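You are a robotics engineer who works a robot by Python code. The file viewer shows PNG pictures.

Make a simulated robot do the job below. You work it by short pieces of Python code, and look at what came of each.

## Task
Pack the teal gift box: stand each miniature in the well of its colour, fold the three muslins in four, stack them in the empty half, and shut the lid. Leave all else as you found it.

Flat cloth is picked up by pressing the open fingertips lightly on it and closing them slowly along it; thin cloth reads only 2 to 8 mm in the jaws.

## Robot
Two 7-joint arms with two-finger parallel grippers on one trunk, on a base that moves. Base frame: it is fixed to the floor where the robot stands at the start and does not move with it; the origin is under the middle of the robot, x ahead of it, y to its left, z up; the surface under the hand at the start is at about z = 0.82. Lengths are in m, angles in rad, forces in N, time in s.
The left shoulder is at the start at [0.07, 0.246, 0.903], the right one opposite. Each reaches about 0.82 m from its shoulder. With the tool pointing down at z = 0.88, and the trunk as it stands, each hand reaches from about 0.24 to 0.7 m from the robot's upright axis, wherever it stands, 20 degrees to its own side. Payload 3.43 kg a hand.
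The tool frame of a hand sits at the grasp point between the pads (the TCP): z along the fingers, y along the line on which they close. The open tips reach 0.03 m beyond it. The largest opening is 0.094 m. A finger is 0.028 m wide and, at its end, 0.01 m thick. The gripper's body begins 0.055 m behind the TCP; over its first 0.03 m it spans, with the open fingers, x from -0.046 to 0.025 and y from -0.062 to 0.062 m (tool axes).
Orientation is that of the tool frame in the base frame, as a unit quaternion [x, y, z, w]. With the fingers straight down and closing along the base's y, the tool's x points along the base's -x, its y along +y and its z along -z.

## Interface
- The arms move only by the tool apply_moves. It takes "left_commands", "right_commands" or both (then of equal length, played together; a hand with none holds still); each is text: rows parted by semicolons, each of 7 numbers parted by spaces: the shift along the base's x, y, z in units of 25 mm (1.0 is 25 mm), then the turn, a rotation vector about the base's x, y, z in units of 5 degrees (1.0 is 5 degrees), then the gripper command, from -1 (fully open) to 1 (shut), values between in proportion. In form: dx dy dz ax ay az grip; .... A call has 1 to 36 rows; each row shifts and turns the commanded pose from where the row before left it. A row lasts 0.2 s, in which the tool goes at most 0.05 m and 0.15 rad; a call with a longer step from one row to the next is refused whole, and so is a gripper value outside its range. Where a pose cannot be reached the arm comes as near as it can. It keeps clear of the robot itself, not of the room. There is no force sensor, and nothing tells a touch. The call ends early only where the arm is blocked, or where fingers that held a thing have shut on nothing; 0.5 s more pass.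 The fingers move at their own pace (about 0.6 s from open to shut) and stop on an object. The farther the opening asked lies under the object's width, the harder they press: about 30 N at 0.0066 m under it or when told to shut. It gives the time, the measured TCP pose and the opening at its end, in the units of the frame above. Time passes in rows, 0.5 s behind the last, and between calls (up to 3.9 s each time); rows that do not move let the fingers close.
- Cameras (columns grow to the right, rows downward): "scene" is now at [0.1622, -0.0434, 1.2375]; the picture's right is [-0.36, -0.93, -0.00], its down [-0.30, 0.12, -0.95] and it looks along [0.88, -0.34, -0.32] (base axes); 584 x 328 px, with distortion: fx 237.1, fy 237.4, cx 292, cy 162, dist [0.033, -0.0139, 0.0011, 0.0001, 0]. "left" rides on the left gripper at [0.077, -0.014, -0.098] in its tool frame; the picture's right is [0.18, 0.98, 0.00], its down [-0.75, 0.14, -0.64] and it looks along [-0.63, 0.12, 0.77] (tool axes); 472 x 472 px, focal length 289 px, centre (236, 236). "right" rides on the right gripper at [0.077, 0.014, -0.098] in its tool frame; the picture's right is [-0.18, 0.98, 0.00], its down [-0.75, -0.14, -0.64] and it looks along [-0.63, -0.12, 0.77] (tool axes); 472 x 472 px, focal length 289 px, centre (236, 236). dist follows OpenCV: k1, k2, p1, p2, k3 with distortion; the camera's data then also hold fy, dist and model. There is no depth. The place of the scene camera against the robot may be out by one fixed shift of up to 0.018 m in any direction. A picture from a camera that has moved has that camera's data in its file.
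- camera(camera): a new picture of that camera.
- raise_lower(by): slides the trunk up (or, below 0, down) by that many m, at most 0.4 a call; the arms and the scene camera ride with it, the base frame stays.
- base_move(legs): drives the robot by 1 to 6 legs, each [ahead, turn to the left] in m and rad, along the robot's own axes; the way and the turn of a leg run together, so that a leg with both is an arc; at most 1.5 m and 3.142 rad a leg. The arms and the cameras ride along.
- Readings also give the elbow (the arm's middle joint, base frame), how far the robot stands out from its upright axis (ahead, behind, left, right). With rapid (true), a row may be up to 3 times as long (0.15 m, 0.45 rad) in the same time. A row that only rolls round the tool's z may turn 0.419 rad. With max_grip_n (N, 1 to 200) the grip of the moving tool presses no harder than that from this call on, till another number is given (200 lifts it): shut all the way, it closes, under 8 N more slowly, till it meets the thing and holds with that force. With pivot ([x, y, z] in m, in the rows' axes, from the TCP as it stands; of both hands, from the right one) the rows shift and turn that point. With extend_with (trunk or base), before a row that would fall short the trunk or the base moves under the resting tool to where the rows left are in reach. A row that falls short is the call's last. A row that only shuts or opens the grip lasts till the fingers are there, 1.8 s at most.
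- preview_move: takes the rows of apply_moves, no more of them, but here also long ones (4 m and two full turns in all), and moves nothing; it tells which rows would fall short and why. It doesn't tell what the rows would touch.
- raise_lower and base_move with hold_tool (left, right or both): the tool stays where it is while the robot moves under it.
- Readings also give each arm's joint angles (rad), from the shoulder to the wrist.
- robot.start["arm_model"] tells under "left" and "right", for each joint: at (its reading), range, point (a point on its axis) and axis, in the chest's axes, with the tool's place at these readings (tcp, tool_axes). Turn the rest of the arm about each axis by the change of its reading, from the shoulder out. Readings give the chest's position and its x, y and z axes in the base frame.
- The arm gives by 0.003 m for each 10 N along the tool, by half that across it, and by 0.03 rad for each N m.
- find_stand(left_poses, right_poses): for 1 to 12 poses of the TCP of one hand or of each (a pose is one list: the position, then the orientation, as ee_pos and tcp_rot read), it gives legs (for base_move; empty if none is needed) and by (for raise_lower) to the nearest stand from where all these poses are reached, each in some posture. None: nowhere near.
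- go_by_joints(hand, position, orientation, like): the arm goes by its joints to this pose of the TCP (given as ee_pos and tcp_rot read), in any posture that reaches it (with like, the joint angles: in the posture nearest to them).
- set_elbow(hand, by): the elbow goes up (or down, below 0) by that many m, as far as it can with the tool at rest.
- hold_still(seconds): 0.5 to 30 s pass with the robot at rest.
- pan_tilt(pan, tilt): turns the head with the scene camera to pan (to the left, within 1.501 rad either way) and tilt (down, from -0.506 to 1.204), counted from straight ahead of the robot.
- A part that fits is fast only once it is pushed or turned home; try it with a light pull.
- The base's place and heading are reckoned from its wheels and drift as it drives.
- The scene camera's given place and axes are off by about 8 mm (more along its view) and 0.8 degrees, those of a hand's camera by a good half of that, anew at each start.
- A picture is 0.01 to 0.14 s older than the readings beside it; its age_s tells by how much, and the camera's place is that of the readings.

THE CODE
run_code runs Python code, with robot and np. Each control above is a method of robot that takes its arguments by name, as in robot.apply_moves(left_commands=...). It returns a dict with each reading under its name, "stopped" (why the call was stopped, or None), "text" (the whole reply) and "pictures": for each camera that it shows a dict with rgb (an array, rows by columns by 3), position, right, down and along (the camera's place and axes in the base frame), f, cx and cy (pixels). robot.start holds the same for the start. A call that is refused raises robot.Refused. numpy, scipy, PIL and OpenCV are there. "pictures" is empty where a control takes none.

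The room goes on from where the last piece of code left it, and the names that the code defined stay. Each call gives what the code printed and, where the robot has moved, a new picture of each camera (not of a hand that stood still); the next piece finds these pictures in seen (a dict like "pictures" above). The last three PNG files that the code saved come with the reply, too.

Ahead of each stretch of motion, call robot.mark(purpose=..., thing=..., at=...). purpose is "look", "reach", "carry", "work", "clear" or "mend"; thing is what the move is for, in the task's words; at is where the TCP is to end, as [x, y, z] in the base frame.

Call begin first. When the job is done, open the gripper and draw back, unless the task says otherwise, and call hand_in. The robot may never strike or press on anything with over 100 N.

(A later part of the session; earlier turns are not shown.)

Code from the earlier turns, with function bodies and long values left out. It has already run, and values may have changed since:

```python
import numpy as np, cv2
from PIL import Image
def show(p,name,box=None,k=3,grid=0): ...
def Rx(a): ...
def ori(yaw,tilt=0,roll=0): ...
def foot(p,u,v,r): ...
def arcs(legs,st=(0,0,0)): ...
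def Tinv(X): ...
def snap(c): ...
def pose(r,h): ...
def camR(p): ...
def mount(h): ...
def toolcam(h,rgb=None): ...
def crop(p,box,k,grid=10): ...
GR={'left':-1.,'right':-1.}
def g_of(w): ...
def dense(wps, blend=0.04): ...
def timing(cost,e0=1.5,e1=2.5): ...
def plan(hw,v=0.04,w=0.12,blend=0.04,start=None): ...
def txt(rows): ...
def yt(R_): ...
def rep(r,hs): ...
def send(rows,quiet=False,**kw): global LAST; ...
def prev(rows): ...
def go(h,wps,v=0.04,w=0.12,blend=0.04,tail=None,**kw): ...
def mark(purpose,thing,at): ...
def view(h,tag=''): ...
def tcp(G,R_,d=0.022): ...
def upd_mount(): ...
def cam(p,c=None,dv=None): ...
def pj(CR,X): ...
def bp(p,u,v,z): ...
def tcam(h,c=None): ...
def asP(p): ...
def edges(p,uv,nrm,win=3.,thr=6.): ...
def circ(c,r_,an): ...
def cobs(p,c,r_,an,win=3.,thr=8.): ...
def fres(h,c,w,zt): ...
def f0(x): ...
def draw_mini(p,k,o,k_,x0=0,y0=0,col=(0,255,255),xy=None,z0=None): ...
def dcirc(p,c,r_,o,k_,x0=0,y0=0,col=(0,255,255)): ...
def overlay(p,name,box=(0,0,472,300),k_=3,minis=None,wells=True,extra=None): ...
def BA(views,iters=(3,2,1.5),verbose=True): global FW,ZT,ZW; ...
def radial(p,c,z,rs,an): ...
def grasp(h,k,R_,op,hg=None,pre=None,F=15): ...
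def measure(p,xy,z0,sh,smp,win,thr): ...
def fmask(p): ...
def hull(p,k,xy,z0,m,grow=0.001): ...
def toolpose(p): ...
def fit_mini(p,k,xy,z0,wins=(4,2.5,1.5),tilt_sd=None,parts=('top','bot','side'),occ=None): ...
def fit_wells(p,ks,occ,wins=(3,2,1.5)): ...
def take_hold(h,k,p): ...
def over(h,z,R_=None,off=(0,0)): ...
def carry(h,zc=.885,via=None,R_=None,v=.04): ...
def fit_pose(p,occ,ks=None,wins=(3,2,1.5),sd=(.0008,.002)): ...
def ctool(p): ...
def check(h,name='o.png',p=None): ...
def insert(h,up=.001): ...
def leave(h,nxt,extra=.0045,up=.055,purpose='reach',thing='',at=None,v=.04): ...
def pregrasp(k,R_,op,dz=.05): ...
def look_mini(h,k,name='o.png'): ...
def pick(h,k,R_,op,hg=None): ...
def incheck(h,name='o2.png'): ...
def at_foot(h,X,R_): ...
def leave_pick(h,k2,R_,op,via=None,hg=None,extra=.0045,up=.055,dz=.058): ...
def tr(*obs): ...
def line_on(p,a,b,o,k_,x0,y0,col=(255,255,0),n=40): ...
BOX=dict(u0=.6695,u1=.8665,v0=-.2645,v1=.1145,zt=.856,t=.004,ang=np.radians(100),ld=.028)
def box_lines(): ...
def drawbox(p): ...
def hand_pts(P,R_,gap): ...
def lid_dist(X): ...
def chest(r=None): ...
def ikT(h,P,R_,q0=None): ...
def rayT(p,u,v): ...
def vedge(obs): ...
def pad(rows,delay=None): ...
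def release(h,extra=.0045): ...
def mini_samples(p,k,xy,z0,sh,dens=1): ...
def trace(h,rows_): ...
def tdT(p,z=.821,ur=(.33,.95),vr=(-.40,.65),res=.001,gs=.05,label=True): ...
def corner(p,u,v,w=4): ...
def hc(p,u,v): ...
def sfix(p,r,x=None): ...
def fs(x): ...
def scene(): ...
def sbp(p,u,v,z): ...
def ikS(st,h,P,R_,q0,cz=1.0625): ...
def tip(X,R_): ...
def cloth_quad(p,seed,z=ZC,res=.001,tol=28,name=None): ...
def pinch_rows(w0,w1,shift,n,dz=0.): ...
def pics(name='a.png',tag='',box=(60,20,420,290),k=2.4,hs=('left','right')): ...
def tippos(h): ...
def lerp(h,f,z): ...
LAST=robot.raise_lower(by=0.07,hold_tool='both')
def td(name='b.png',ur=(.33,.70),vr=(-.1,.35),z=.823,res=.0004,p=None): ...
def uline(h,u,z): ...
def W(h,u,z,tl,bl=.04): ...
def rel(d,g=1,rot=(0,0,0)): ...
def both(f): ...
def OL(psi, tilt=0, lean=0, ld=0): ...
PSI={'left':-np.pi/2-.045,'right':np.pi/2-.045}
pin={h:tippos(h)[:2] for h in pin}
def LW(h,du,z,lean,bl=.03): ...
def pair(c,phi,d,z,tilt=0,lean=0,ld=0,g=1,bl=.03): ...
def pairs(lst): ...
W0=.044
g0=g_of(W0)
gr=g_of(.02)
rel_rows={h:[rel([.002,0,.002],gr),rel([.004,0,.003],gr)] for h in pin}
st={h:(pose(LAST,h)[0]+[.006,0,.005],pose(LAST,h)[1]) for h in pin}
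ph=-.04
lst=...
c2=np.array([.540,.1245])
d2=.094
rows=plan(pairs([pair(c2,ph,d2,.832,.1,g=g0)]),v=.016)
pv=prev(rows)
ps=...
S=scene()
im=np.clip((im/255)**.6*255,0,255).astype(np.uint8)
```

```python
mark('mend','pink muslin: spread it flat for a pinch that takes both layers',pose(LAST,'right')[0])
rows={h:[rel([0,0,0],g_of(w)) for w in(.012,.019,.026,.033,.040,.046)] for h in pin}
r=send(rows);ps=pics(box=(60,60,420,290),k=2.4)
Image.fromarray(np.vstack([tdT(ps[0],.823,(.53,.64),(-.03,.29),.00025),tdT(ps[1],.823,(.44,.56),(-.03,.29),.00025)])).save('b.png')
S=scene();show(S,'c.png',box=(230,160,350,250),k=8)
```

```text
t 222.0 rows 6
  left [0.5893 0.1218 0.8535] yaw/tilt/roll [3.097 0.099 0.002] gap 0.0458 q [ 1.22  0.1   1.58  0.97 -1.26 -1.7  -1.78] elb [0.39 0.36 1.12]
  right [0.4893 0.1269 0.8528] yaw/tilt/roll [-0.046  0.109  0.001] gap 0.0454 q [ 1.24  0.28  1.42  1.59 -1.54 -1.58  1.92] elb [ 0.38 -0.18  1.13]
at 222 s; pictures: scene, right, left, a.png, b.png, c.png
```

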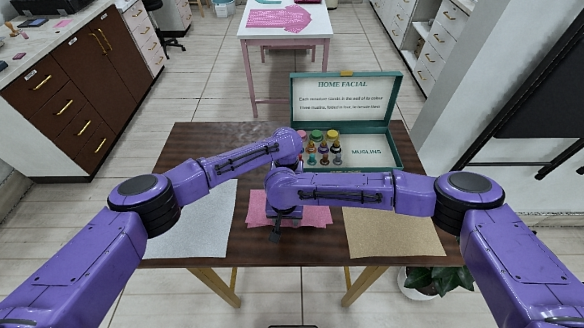

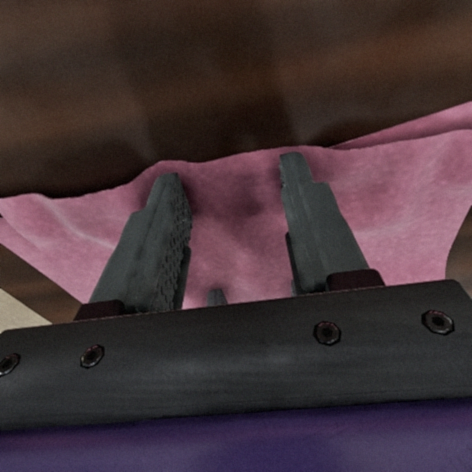

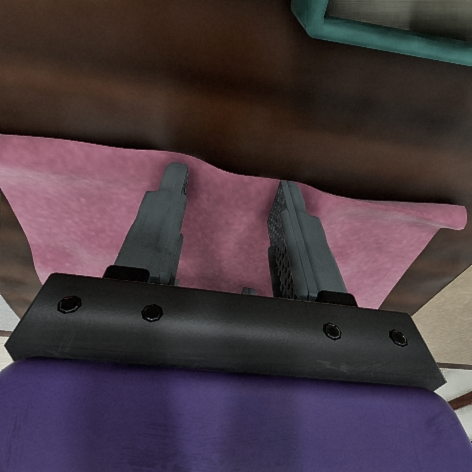

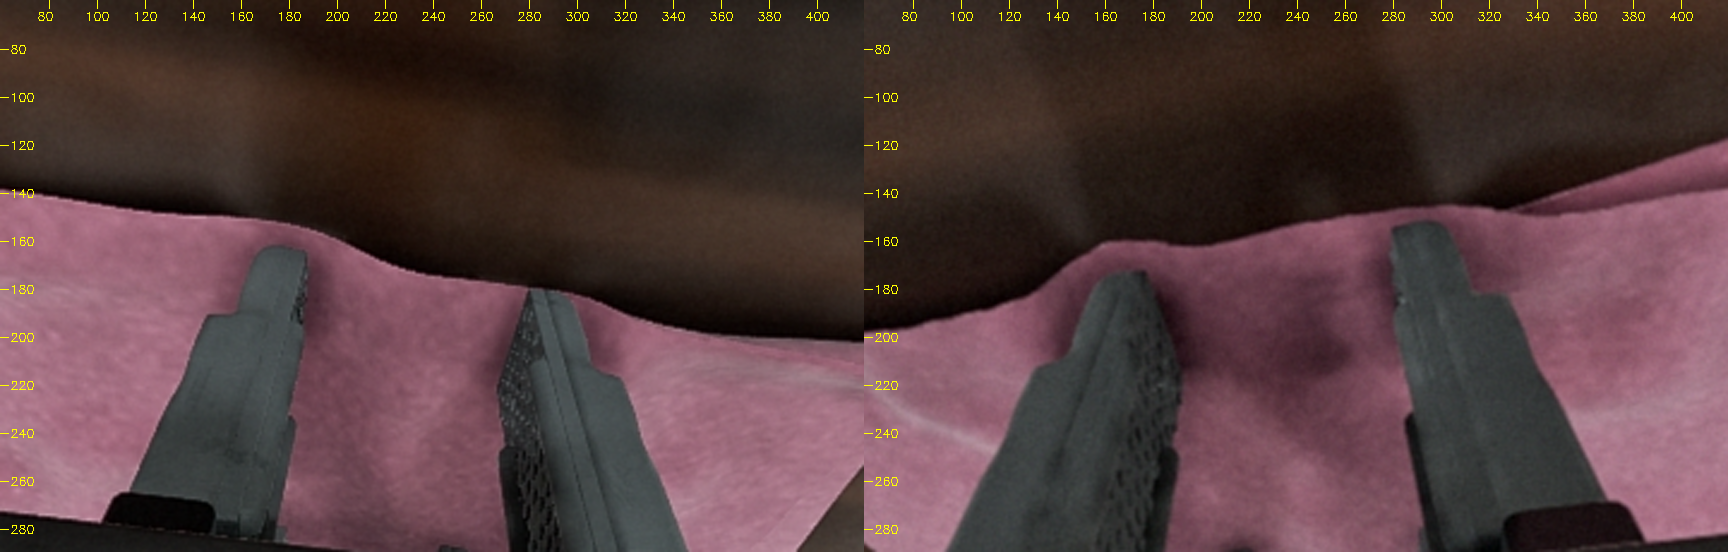

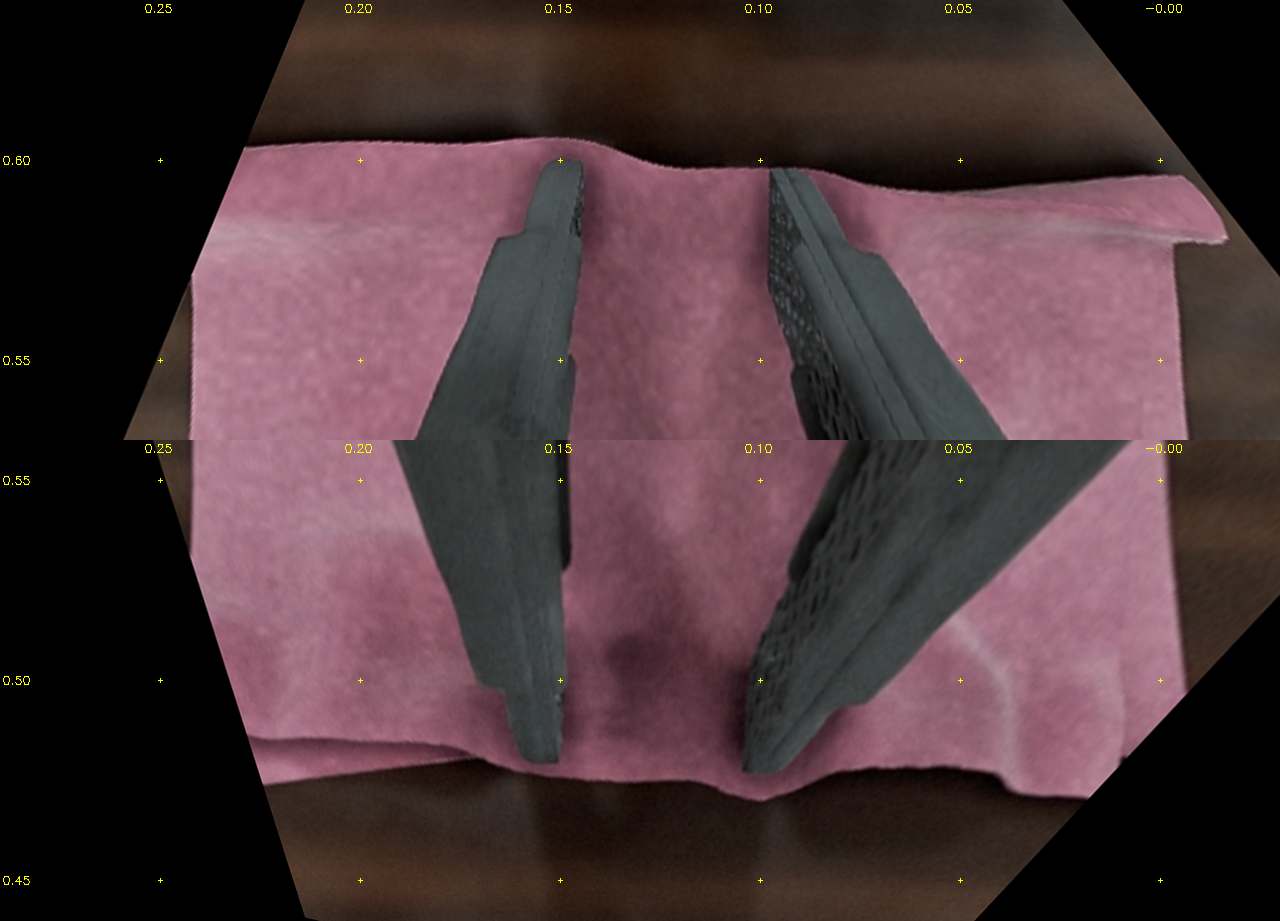

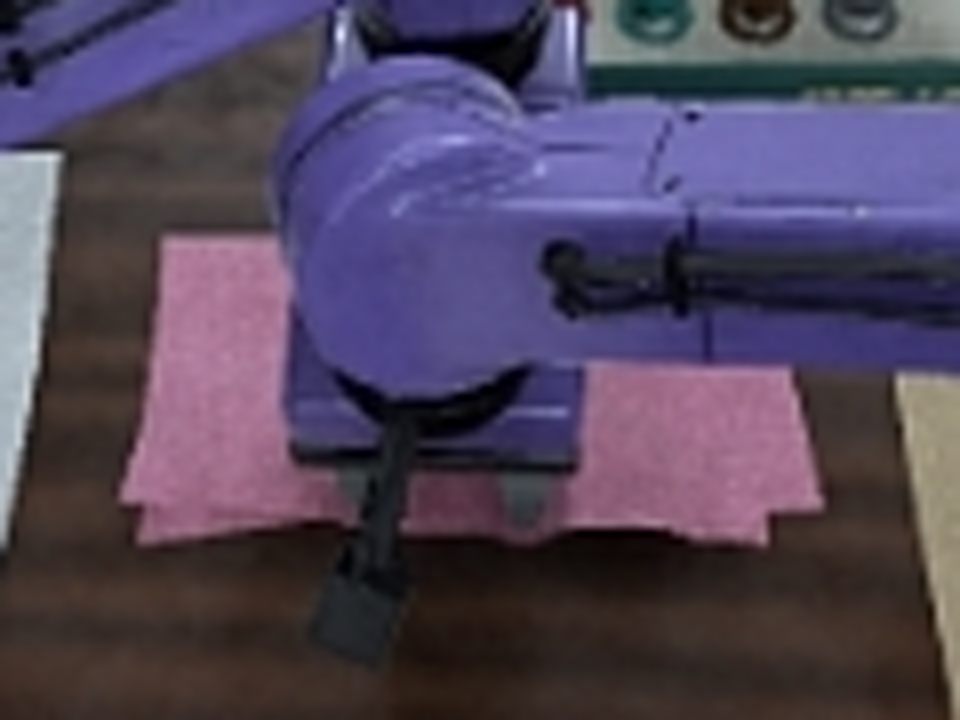

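```python
def crn(X,R_): return np.array(X,float)-R_@np.array([.0135,0,.03])   # TCP for the outer fingertip corner at X
h='right';P,R_=pose(LAST,h);K=P+R_@np.array([.0135,0,.03]);print(K)
g0=g_of(.046);zc=.8195
st={h:(P+[0,0,zc-K[2]],R_)};Ra=ori(ph,.22)
rows=plan({h:[(crn([K[0]+.021,K[1]-.001,zc],Ra),Ra,g0,0)]},v=.006,w=.04,start=st)
st={h:(crn([K[0]+.021,K[1]-.001,zc],Ra),Ra)};Rb=ori(ph,.1)
rows[h]+=plan({h:[(crn([K[0]+.021,K[1]-.001,.834],Ra),Ra,g0,.005),(crn([K[0]+.008,.119,.84],Rb),Rb,g0)]},v=.014,start=st)[h]
pv=prev(rows);print(pv)
if 'every row' in pv:
    r=send(rows);p=view(h,'bare');show(p,'a.png',box=(0,60,472,290),k=3,grid=20)
    Image.fromarray(tdT(p,.8225,(.44,.56),(-.03,.29),.00025)).save('b.png')
```

```text
[0.4792 0.1274 0.8215]
every row is in reach
t 224.9 rows 9
  right [0.4979 0.1177 0.8719] yaw/tilt/roll [-0.038  0.095 -0.001] gap 0.0454 q [ 1.28  0.31  1.44  1.61 -1.48 -1.62  1.89] elb [ 0.38 -0.19  1.14]
at 225 s; pictures: scene, right, a.png, b.png
```

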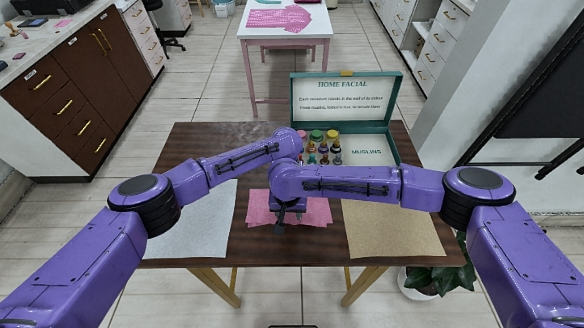

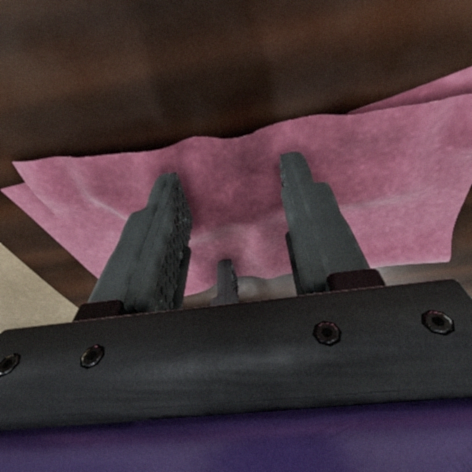

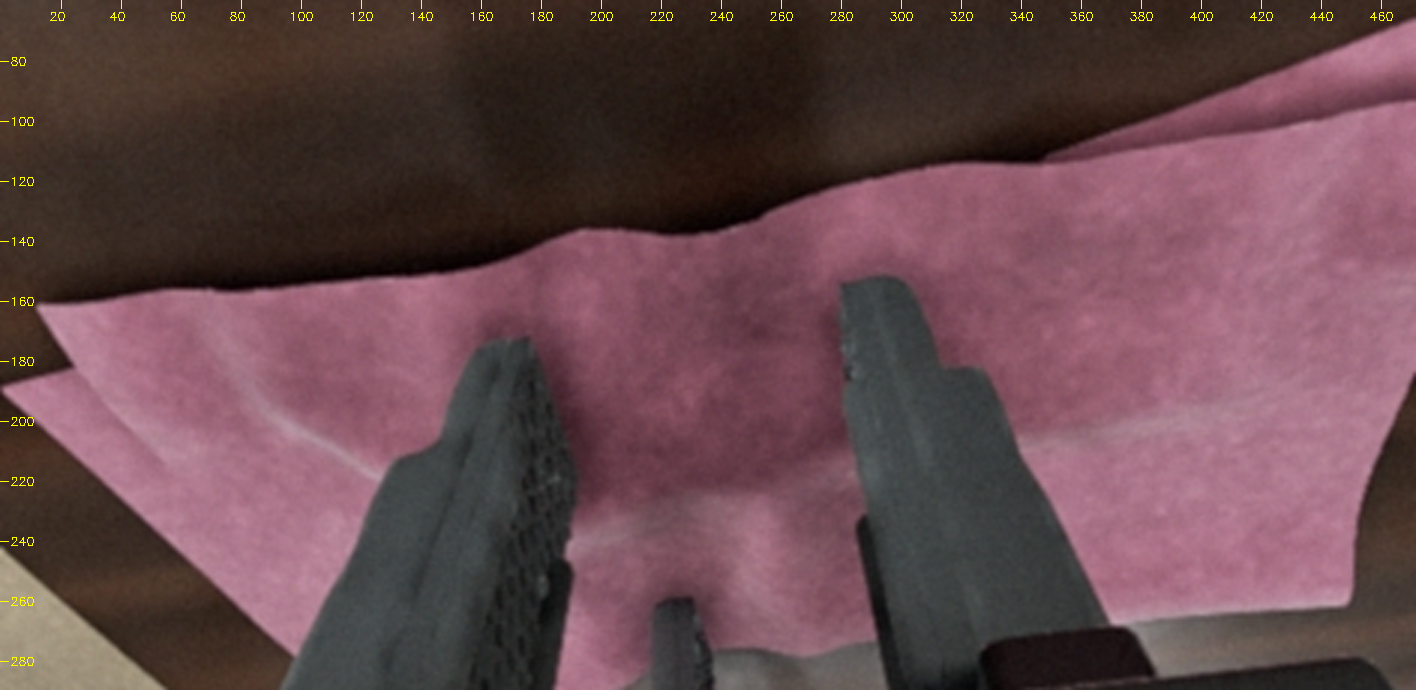

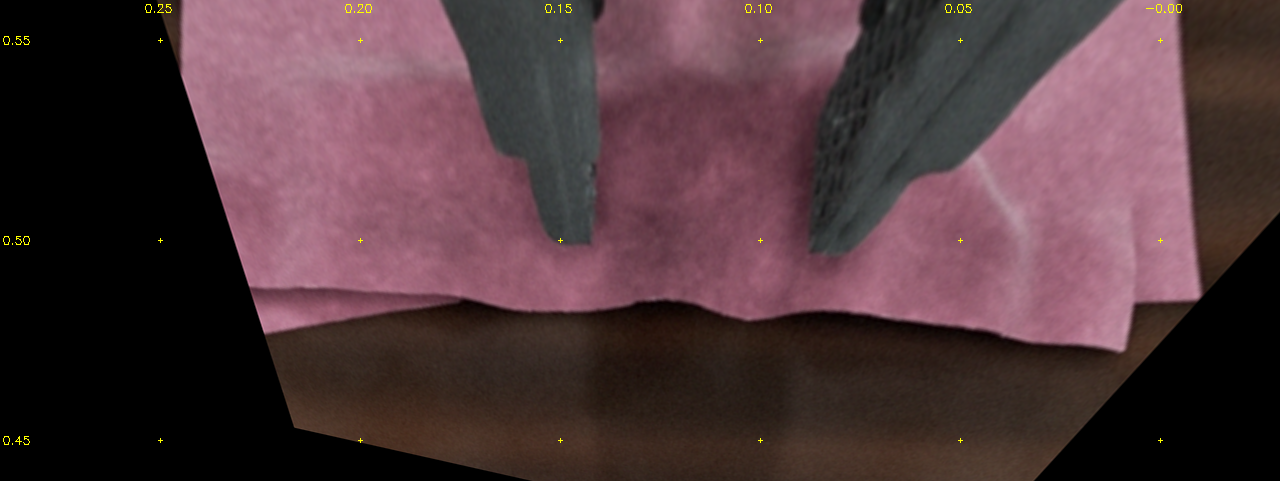

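```python
Rn=ori(ph,.14)
rows={'left':[rel([0,-.0003,0],g_of(w)) for w in(.040,.034,.028,.022,.017,.012)]+[rel([0,0,0],1),rel([0,0,0],1),rel([0,0,0],1)]+[rel(d,1) for d in([0,0,.008],[-.001,0,.012],[-.001,0,.012],[-.001,0,.008])]}
rows.update(plan({'right':[(tip([.500,.119,.832],Rn),Rn,g0)]},v=.01));rows=pad(rows)
pv=prev(rows);print(pv)
if 'every row' in pv:
    mark('work','pink muslin: raise its cross line',pose(LAST,'left')[0]+[0,0,.037])
    r=send(rows);ps=pics(box=(0,40,472,290),k=1.9)
    show(ps[1],'b.png',box=(110,90,350,290),k=5,grid=20)
    S=scene();show(S,'c.png',box=(230,160,350,250),k=8)
```

```text
every row is in reach
t 234.4 rows 13
  left [0.5866 0.1207 0.8907] yaw/tilt/roll [3.1   0.102 0.004] gap 0.0029 q [ 1.27  0.15  1.6   1.08 -1.19 -1.78 -1.69] elb [0.39 0.37 1.14]
  right [0.4966 0.1193 0.8603] yaw/tilt/roll [-0.036  0.135  0.   ] gap 0.0454 q [ 1.25  0.3   1.43  1.63 -1.56 -1.6   1.92] elb [ 0.38 -0.19  1.13]
at 234 s; pictures: scene, right, left, a.png, b.png, c.png
```

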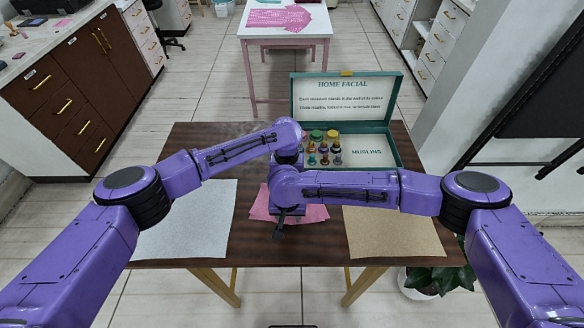

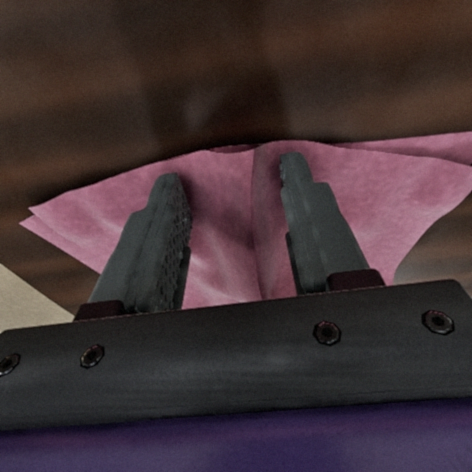

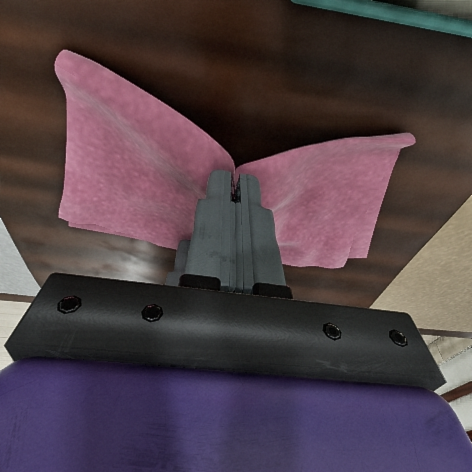

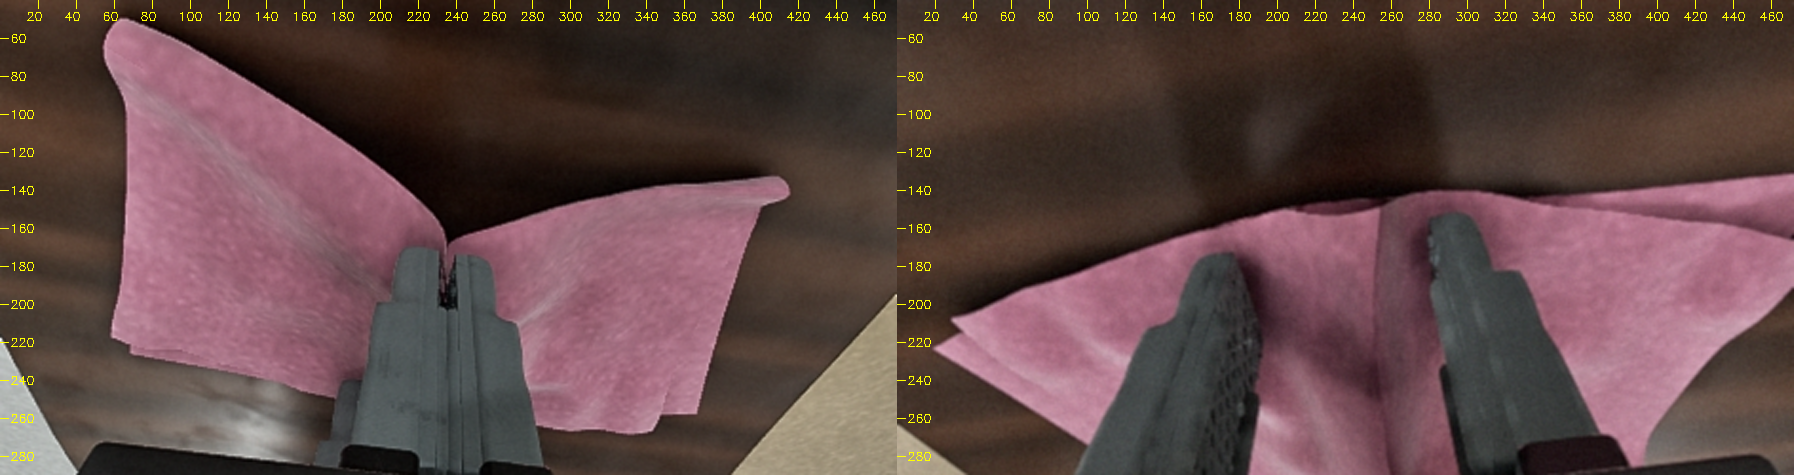

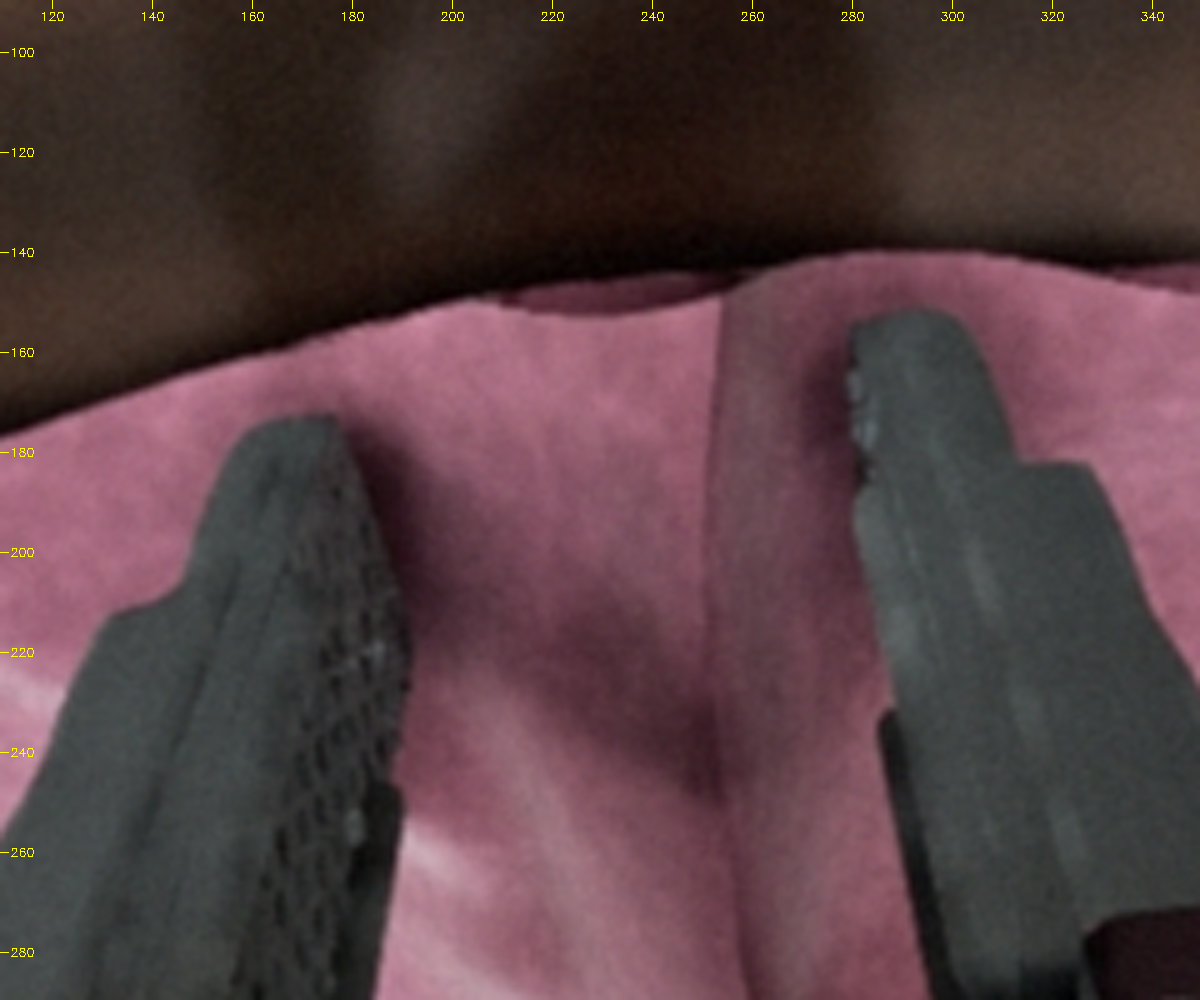

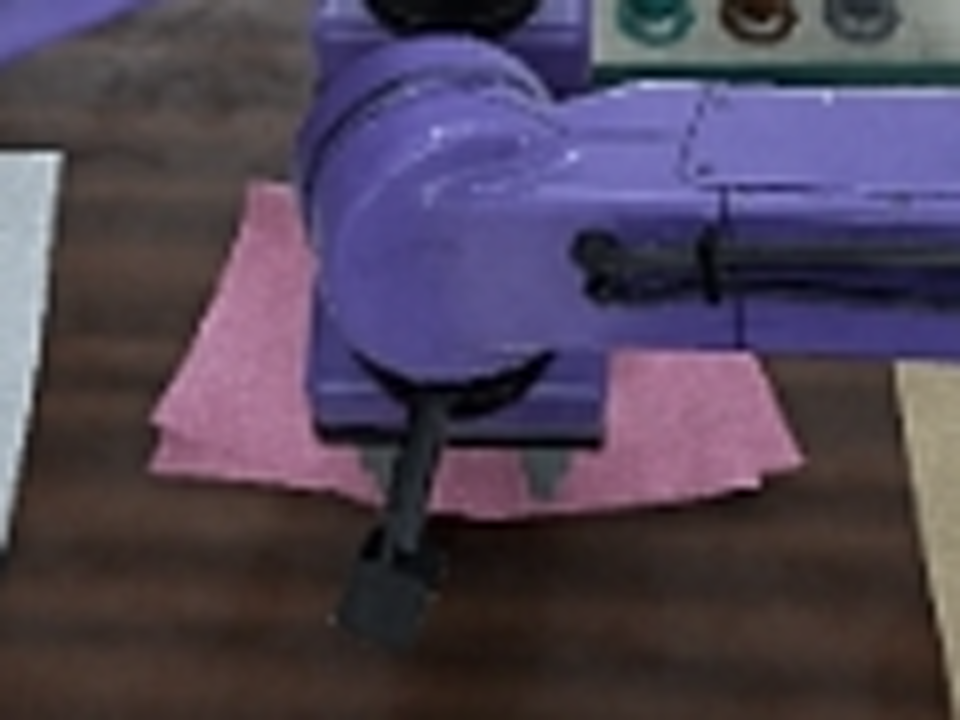

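```python
Rn=ori(ph,.16);h='right'
rows=plan({h:[(crn([.4905,.120,.824],Rn),Rn,g0)]},v=.006)
rows[h]+=[rel([0,0,-.003],g0),rel([0,0,-.002],g0)]+[rel([0,0,0],g_of(w)) for w in(.041,.036,.031,.026,.021,.016,.012)]+[rel([0,0,0],1)]
pv=prev(rows);print(pv)
if 'every row' in pv:
    r=send(rows);ps=pics(box=(0,40,472,290),k=1.9)
    im=ps[1]['rgb'].astype(float);im=np.clip((im/255)**.6*255,0,255).astype(np.uint8)
    show(im,'b.png',box=(150,115,300,225),k=8,grid=10)
    S=scene();show(S,'c.png',box=(230,160,350,250),k=8)
```

```text
every row is in reach
t 239.0 rows 13
  right [0.4983 0.1203 0.8535] yaw/tilt/roll [-0.043  0.166  0.001] gap 0.009 q [ 1.25  0.3   1.41  1.62 -1.61 -1.57  1.93] elb [ 0.38 -0.19  1.13]
at 239 s; pictures: scene, right, a.png, b.png, c.png
```

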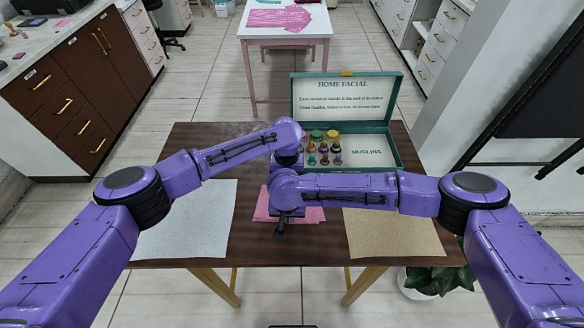

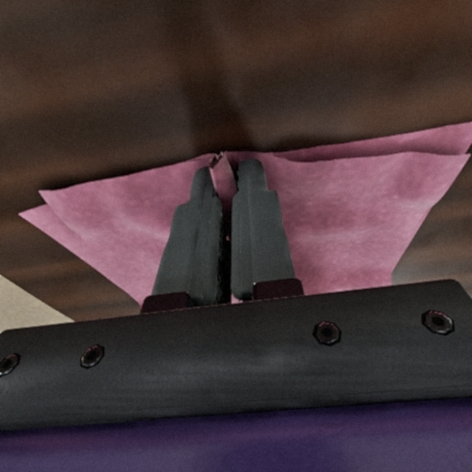

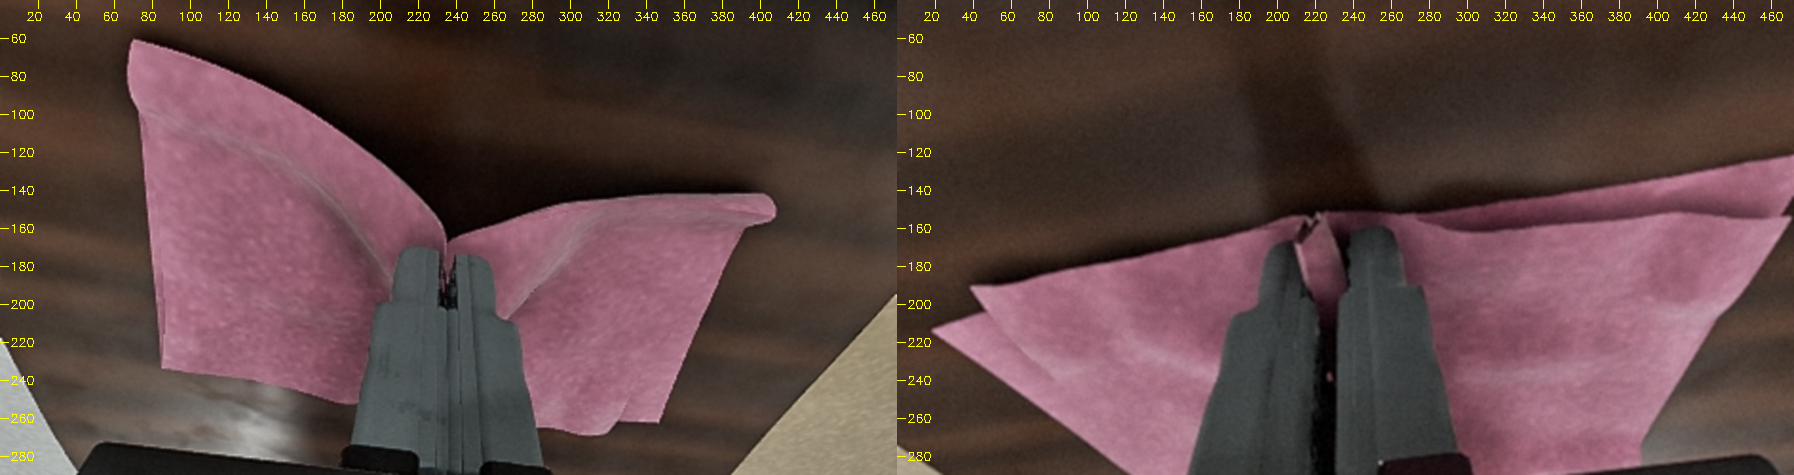

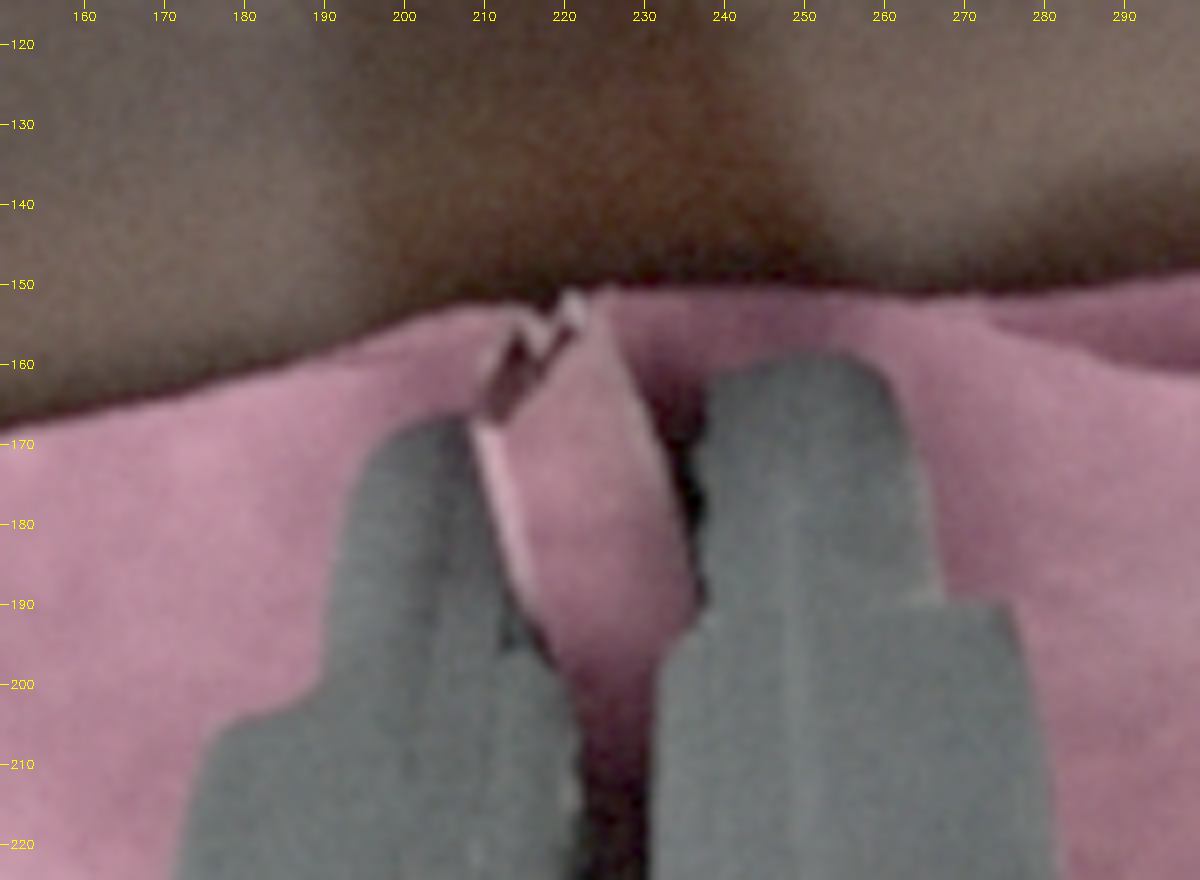

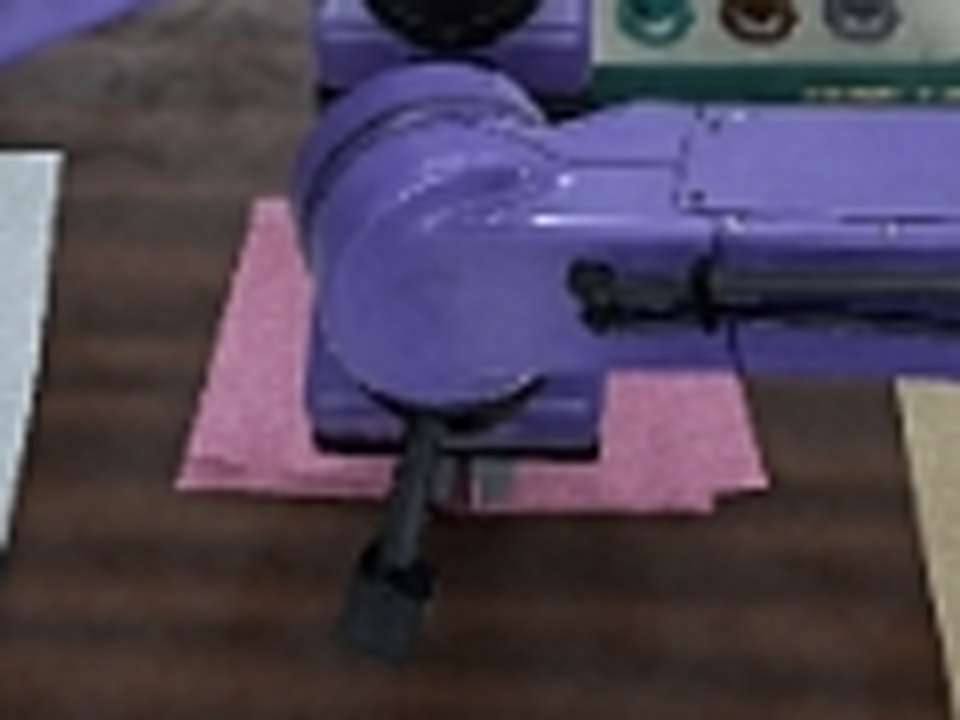

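```python
rows={'right':[rel([0,0,.004]),rel([0,0,.003]),rel([0,0,0]),rel([-.001,0,.008]),rel([-.002,0,.012],1,(0,.02,0)),rel([-.002,0,.009],1,(0,.02,0)),rel([0,0,.004])]}
r=send(rows);ps=pics(box=(0,20,472,290),k=1.9)
im=ps[1]['rgb'].astype(float);im=np.clip((im/255)**.6*255,0,255).astype(np.uint8)
show(im,'b.png',box=(130,90,320,225),k=6,grid=10);print({h:tippos(h) for h in pin})
```

```text
t 241.0 rows 7
  right [0.4941 0.1202 0.8908] yaw/tilt/roll [-0.04   0.123 -0.001] gap 0.0086 q [ 1.3   0.32  1.46  1.68 -1.47 -1.66  1.96] elb [ 0.38 -0.2   1.14]
{'left': array([0.5829, 0.1206, 0.861 ]), 'right': array([0.4978, 0.12  , 0.861 ])}
at 241 s; pictures: scene, right, a.png, b.png
```

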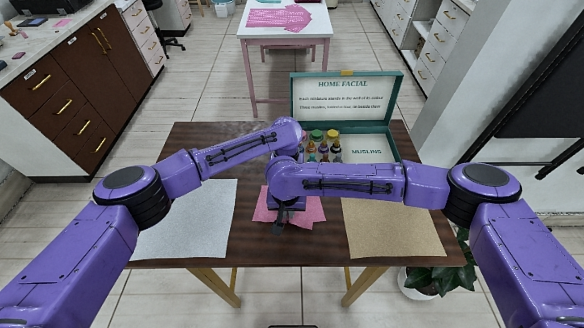

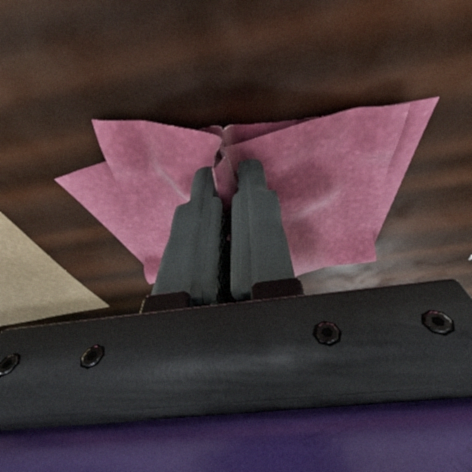

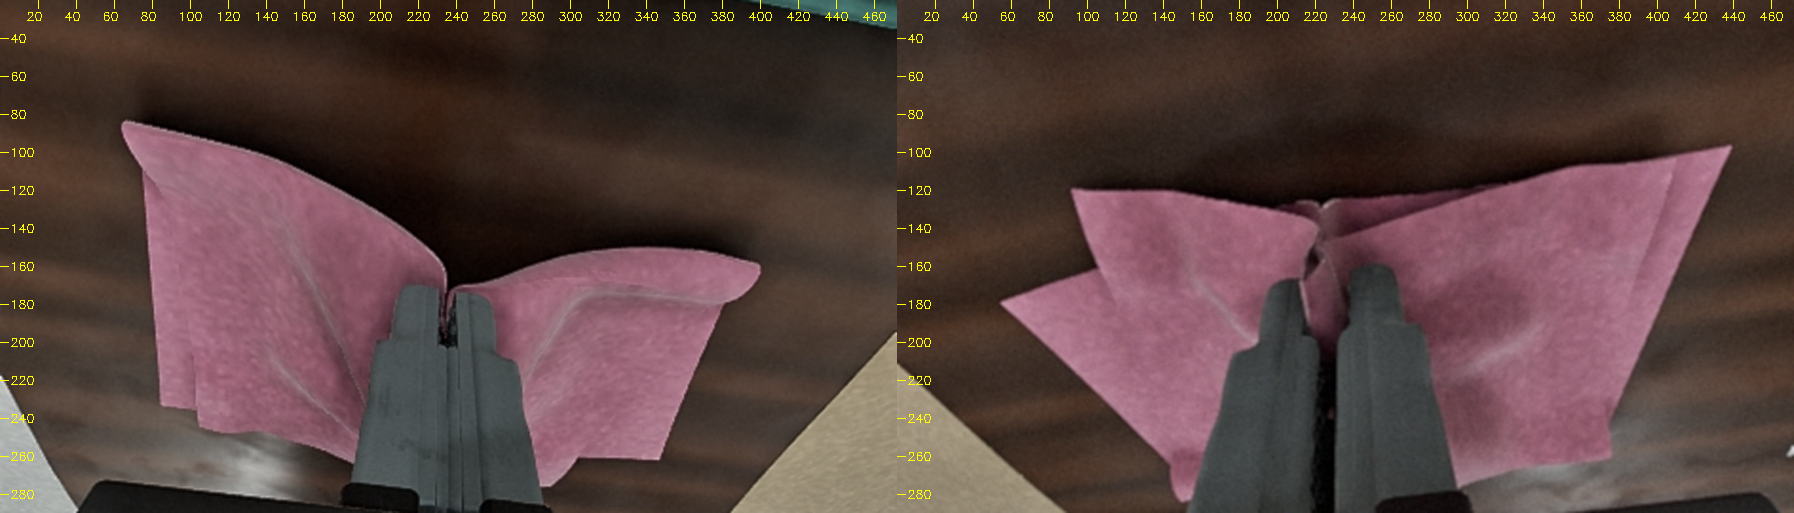

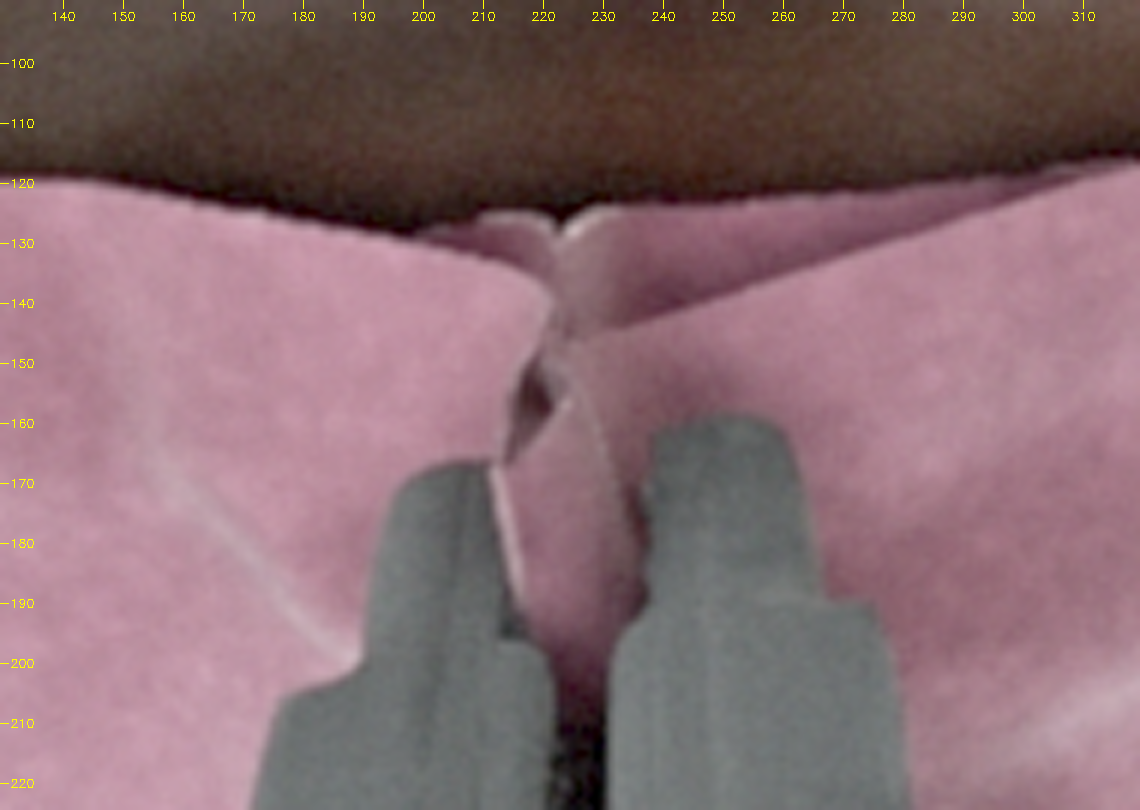

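```python
ps=pics('a.png',box=(0,0,472,400),k=1.8)
p=scene();show(p,'c.png',(100,60,484,328),3)
td('b.png',ur=(.35,.70),vr=(-.05,.30),p=p)
print(tippos('left'),tippos('right'))
```

```text
[0.5829 0.1206 0.861 ] [0.4978 0.12   0.861 ]
at 241 s; pictures: a.png, c.png, b.png
```

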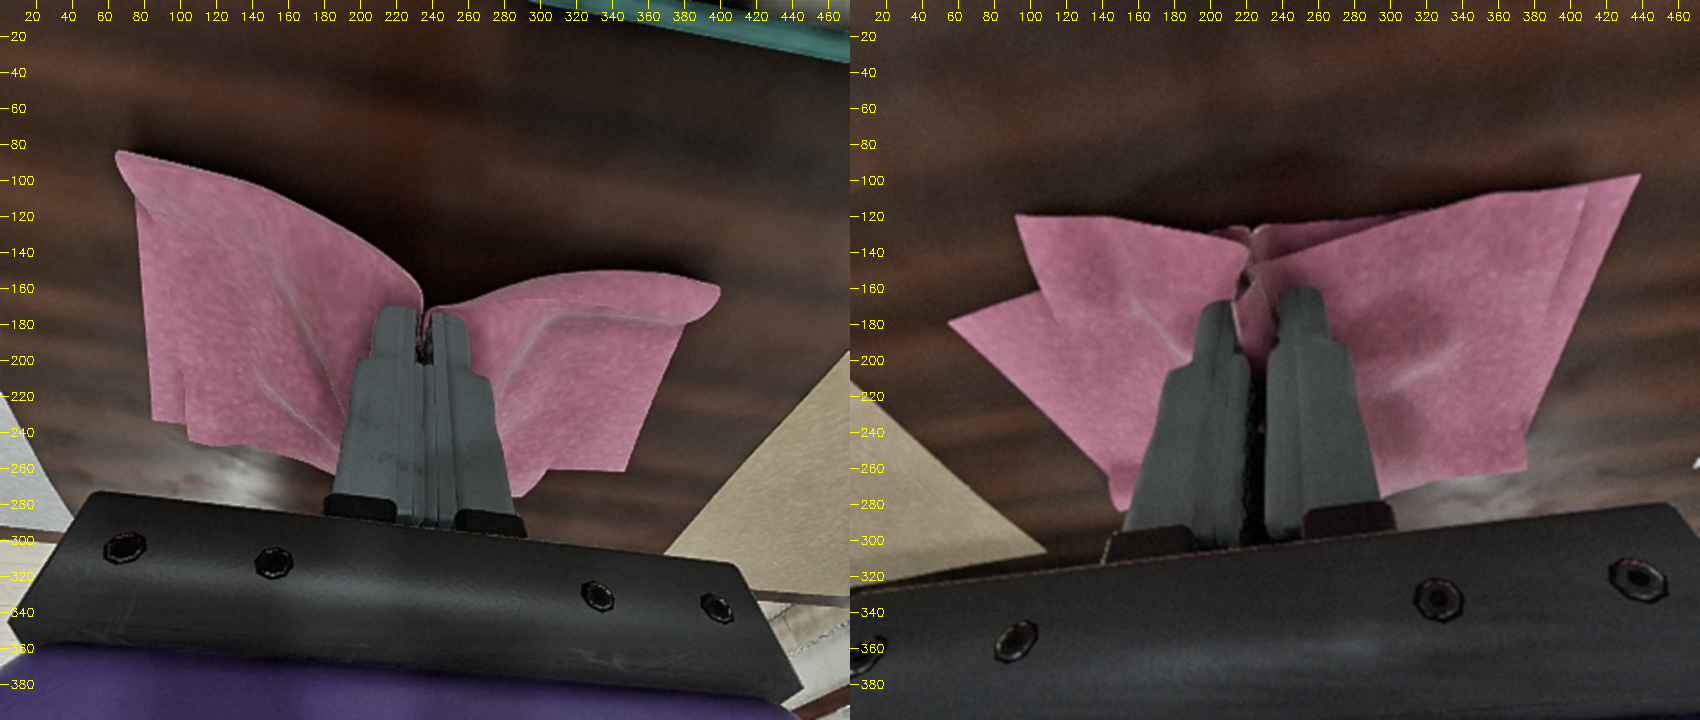

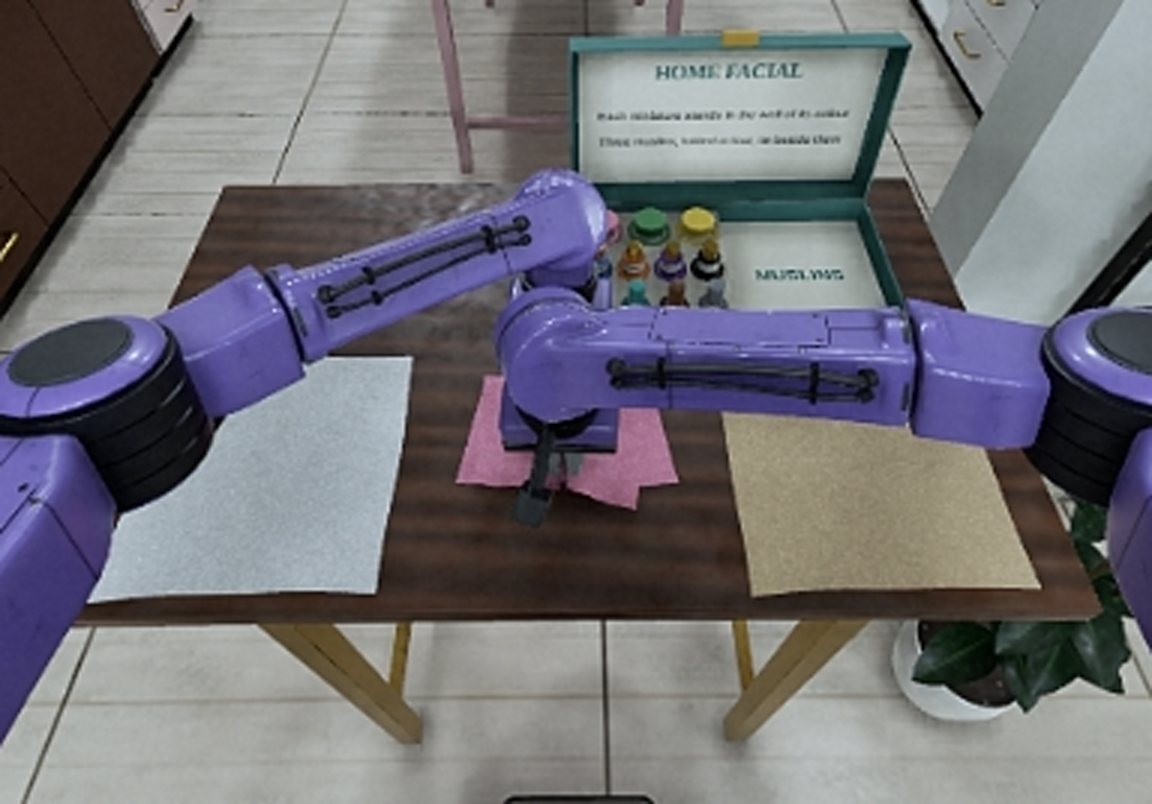

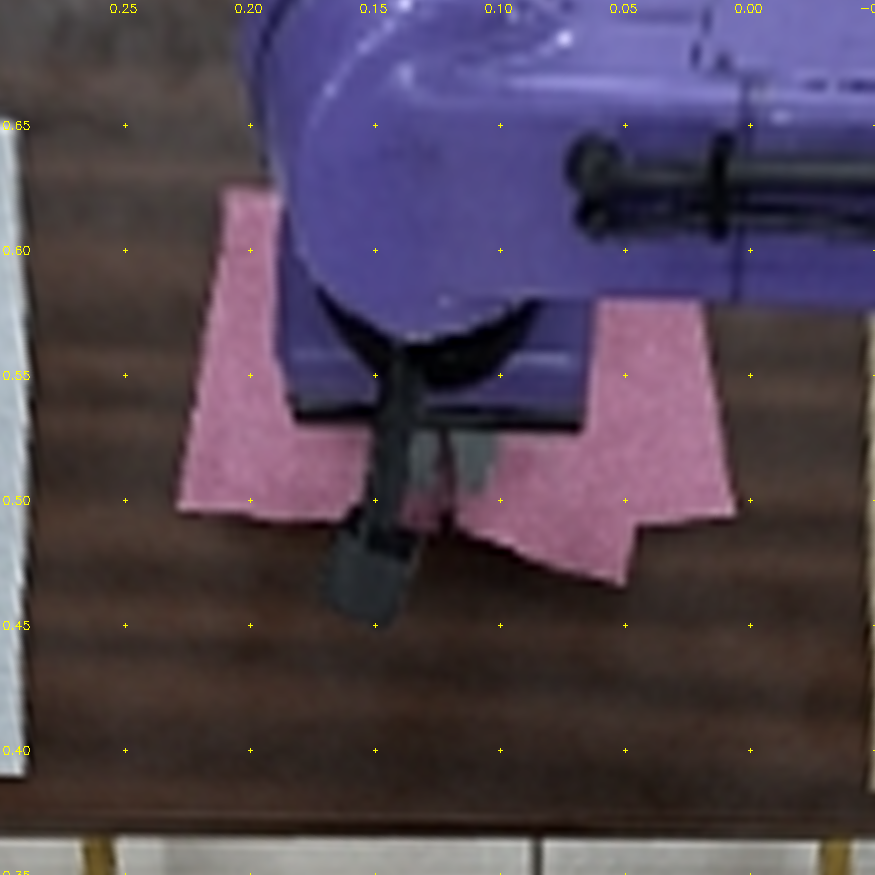

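```python
pl,pr=ps
for z in(.823,.83,.836):
    print(z,[np.round(bp(pl,*uv,z),4) for uv in[(65,85),(400,160)]],[np.round(bp(pr,*uv,z),4) for uv in[(55,180),(93,120),(438,97),(410,102)]])
Image.fromarray(np.hstack([tdT(pl,.824,(.42,.70),(-.04,.28),.0004),tdT(pr,.824,(.42,.70),(-.04,.28),.0004)])).save('a.png')
print(pin,PSI,BOX)
```

```text
0.823 [array([0.6102, 0.2114, 0.823 ]), array([0.595 , 0.0164, 0.823 ])] [array([0.4939, 0.0098, 0.823 ]), array([0.4656, 0.0535, 0.823 ]), array([0.4946, 0.2269, 0.823 ]), array([0.494 , 0.2136, 0.823 ])]
0.83 [array([0.6131, 0.2079, 0.83  ]), array([0.5986, 0.0213, 0.83  ])] [array([0.4901, 0.0158, 0.83  ]), array([0.4632, 0.0575, 0.83  ]), array([0.4908, 0.2227, 0.83  ]), array([0.4902, 0.21  , 0.83  ])]
0.836 [array([0.6156, 0.2048, 0.836 ]), array([0.6016, 0.0256, 0.836 ])] [array([0.4869, 0.021 , 0.836 ]), array([0.4611, 0.0609, 0.836 ]), array([0.4876, 0.2191, 0.836 ]), array([0.487 , 0.2069, 0.836 ])]
{'left': array([0.5041, 0.2385]), 'right': array([0.4971, 0.0082])} {'left': -1.6157963267948965, 'right': 1.5257963267948966} {'u0': 0.666, 'u1': 0.868, 'v0': -0.2645, 'v1': 0.1145, 'zt': 0.8527, 't': 0.0035, 'ang': np.float64(1.7627825445142729), 'ld': 0.034}
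at 241 s; pictures: a.png
```

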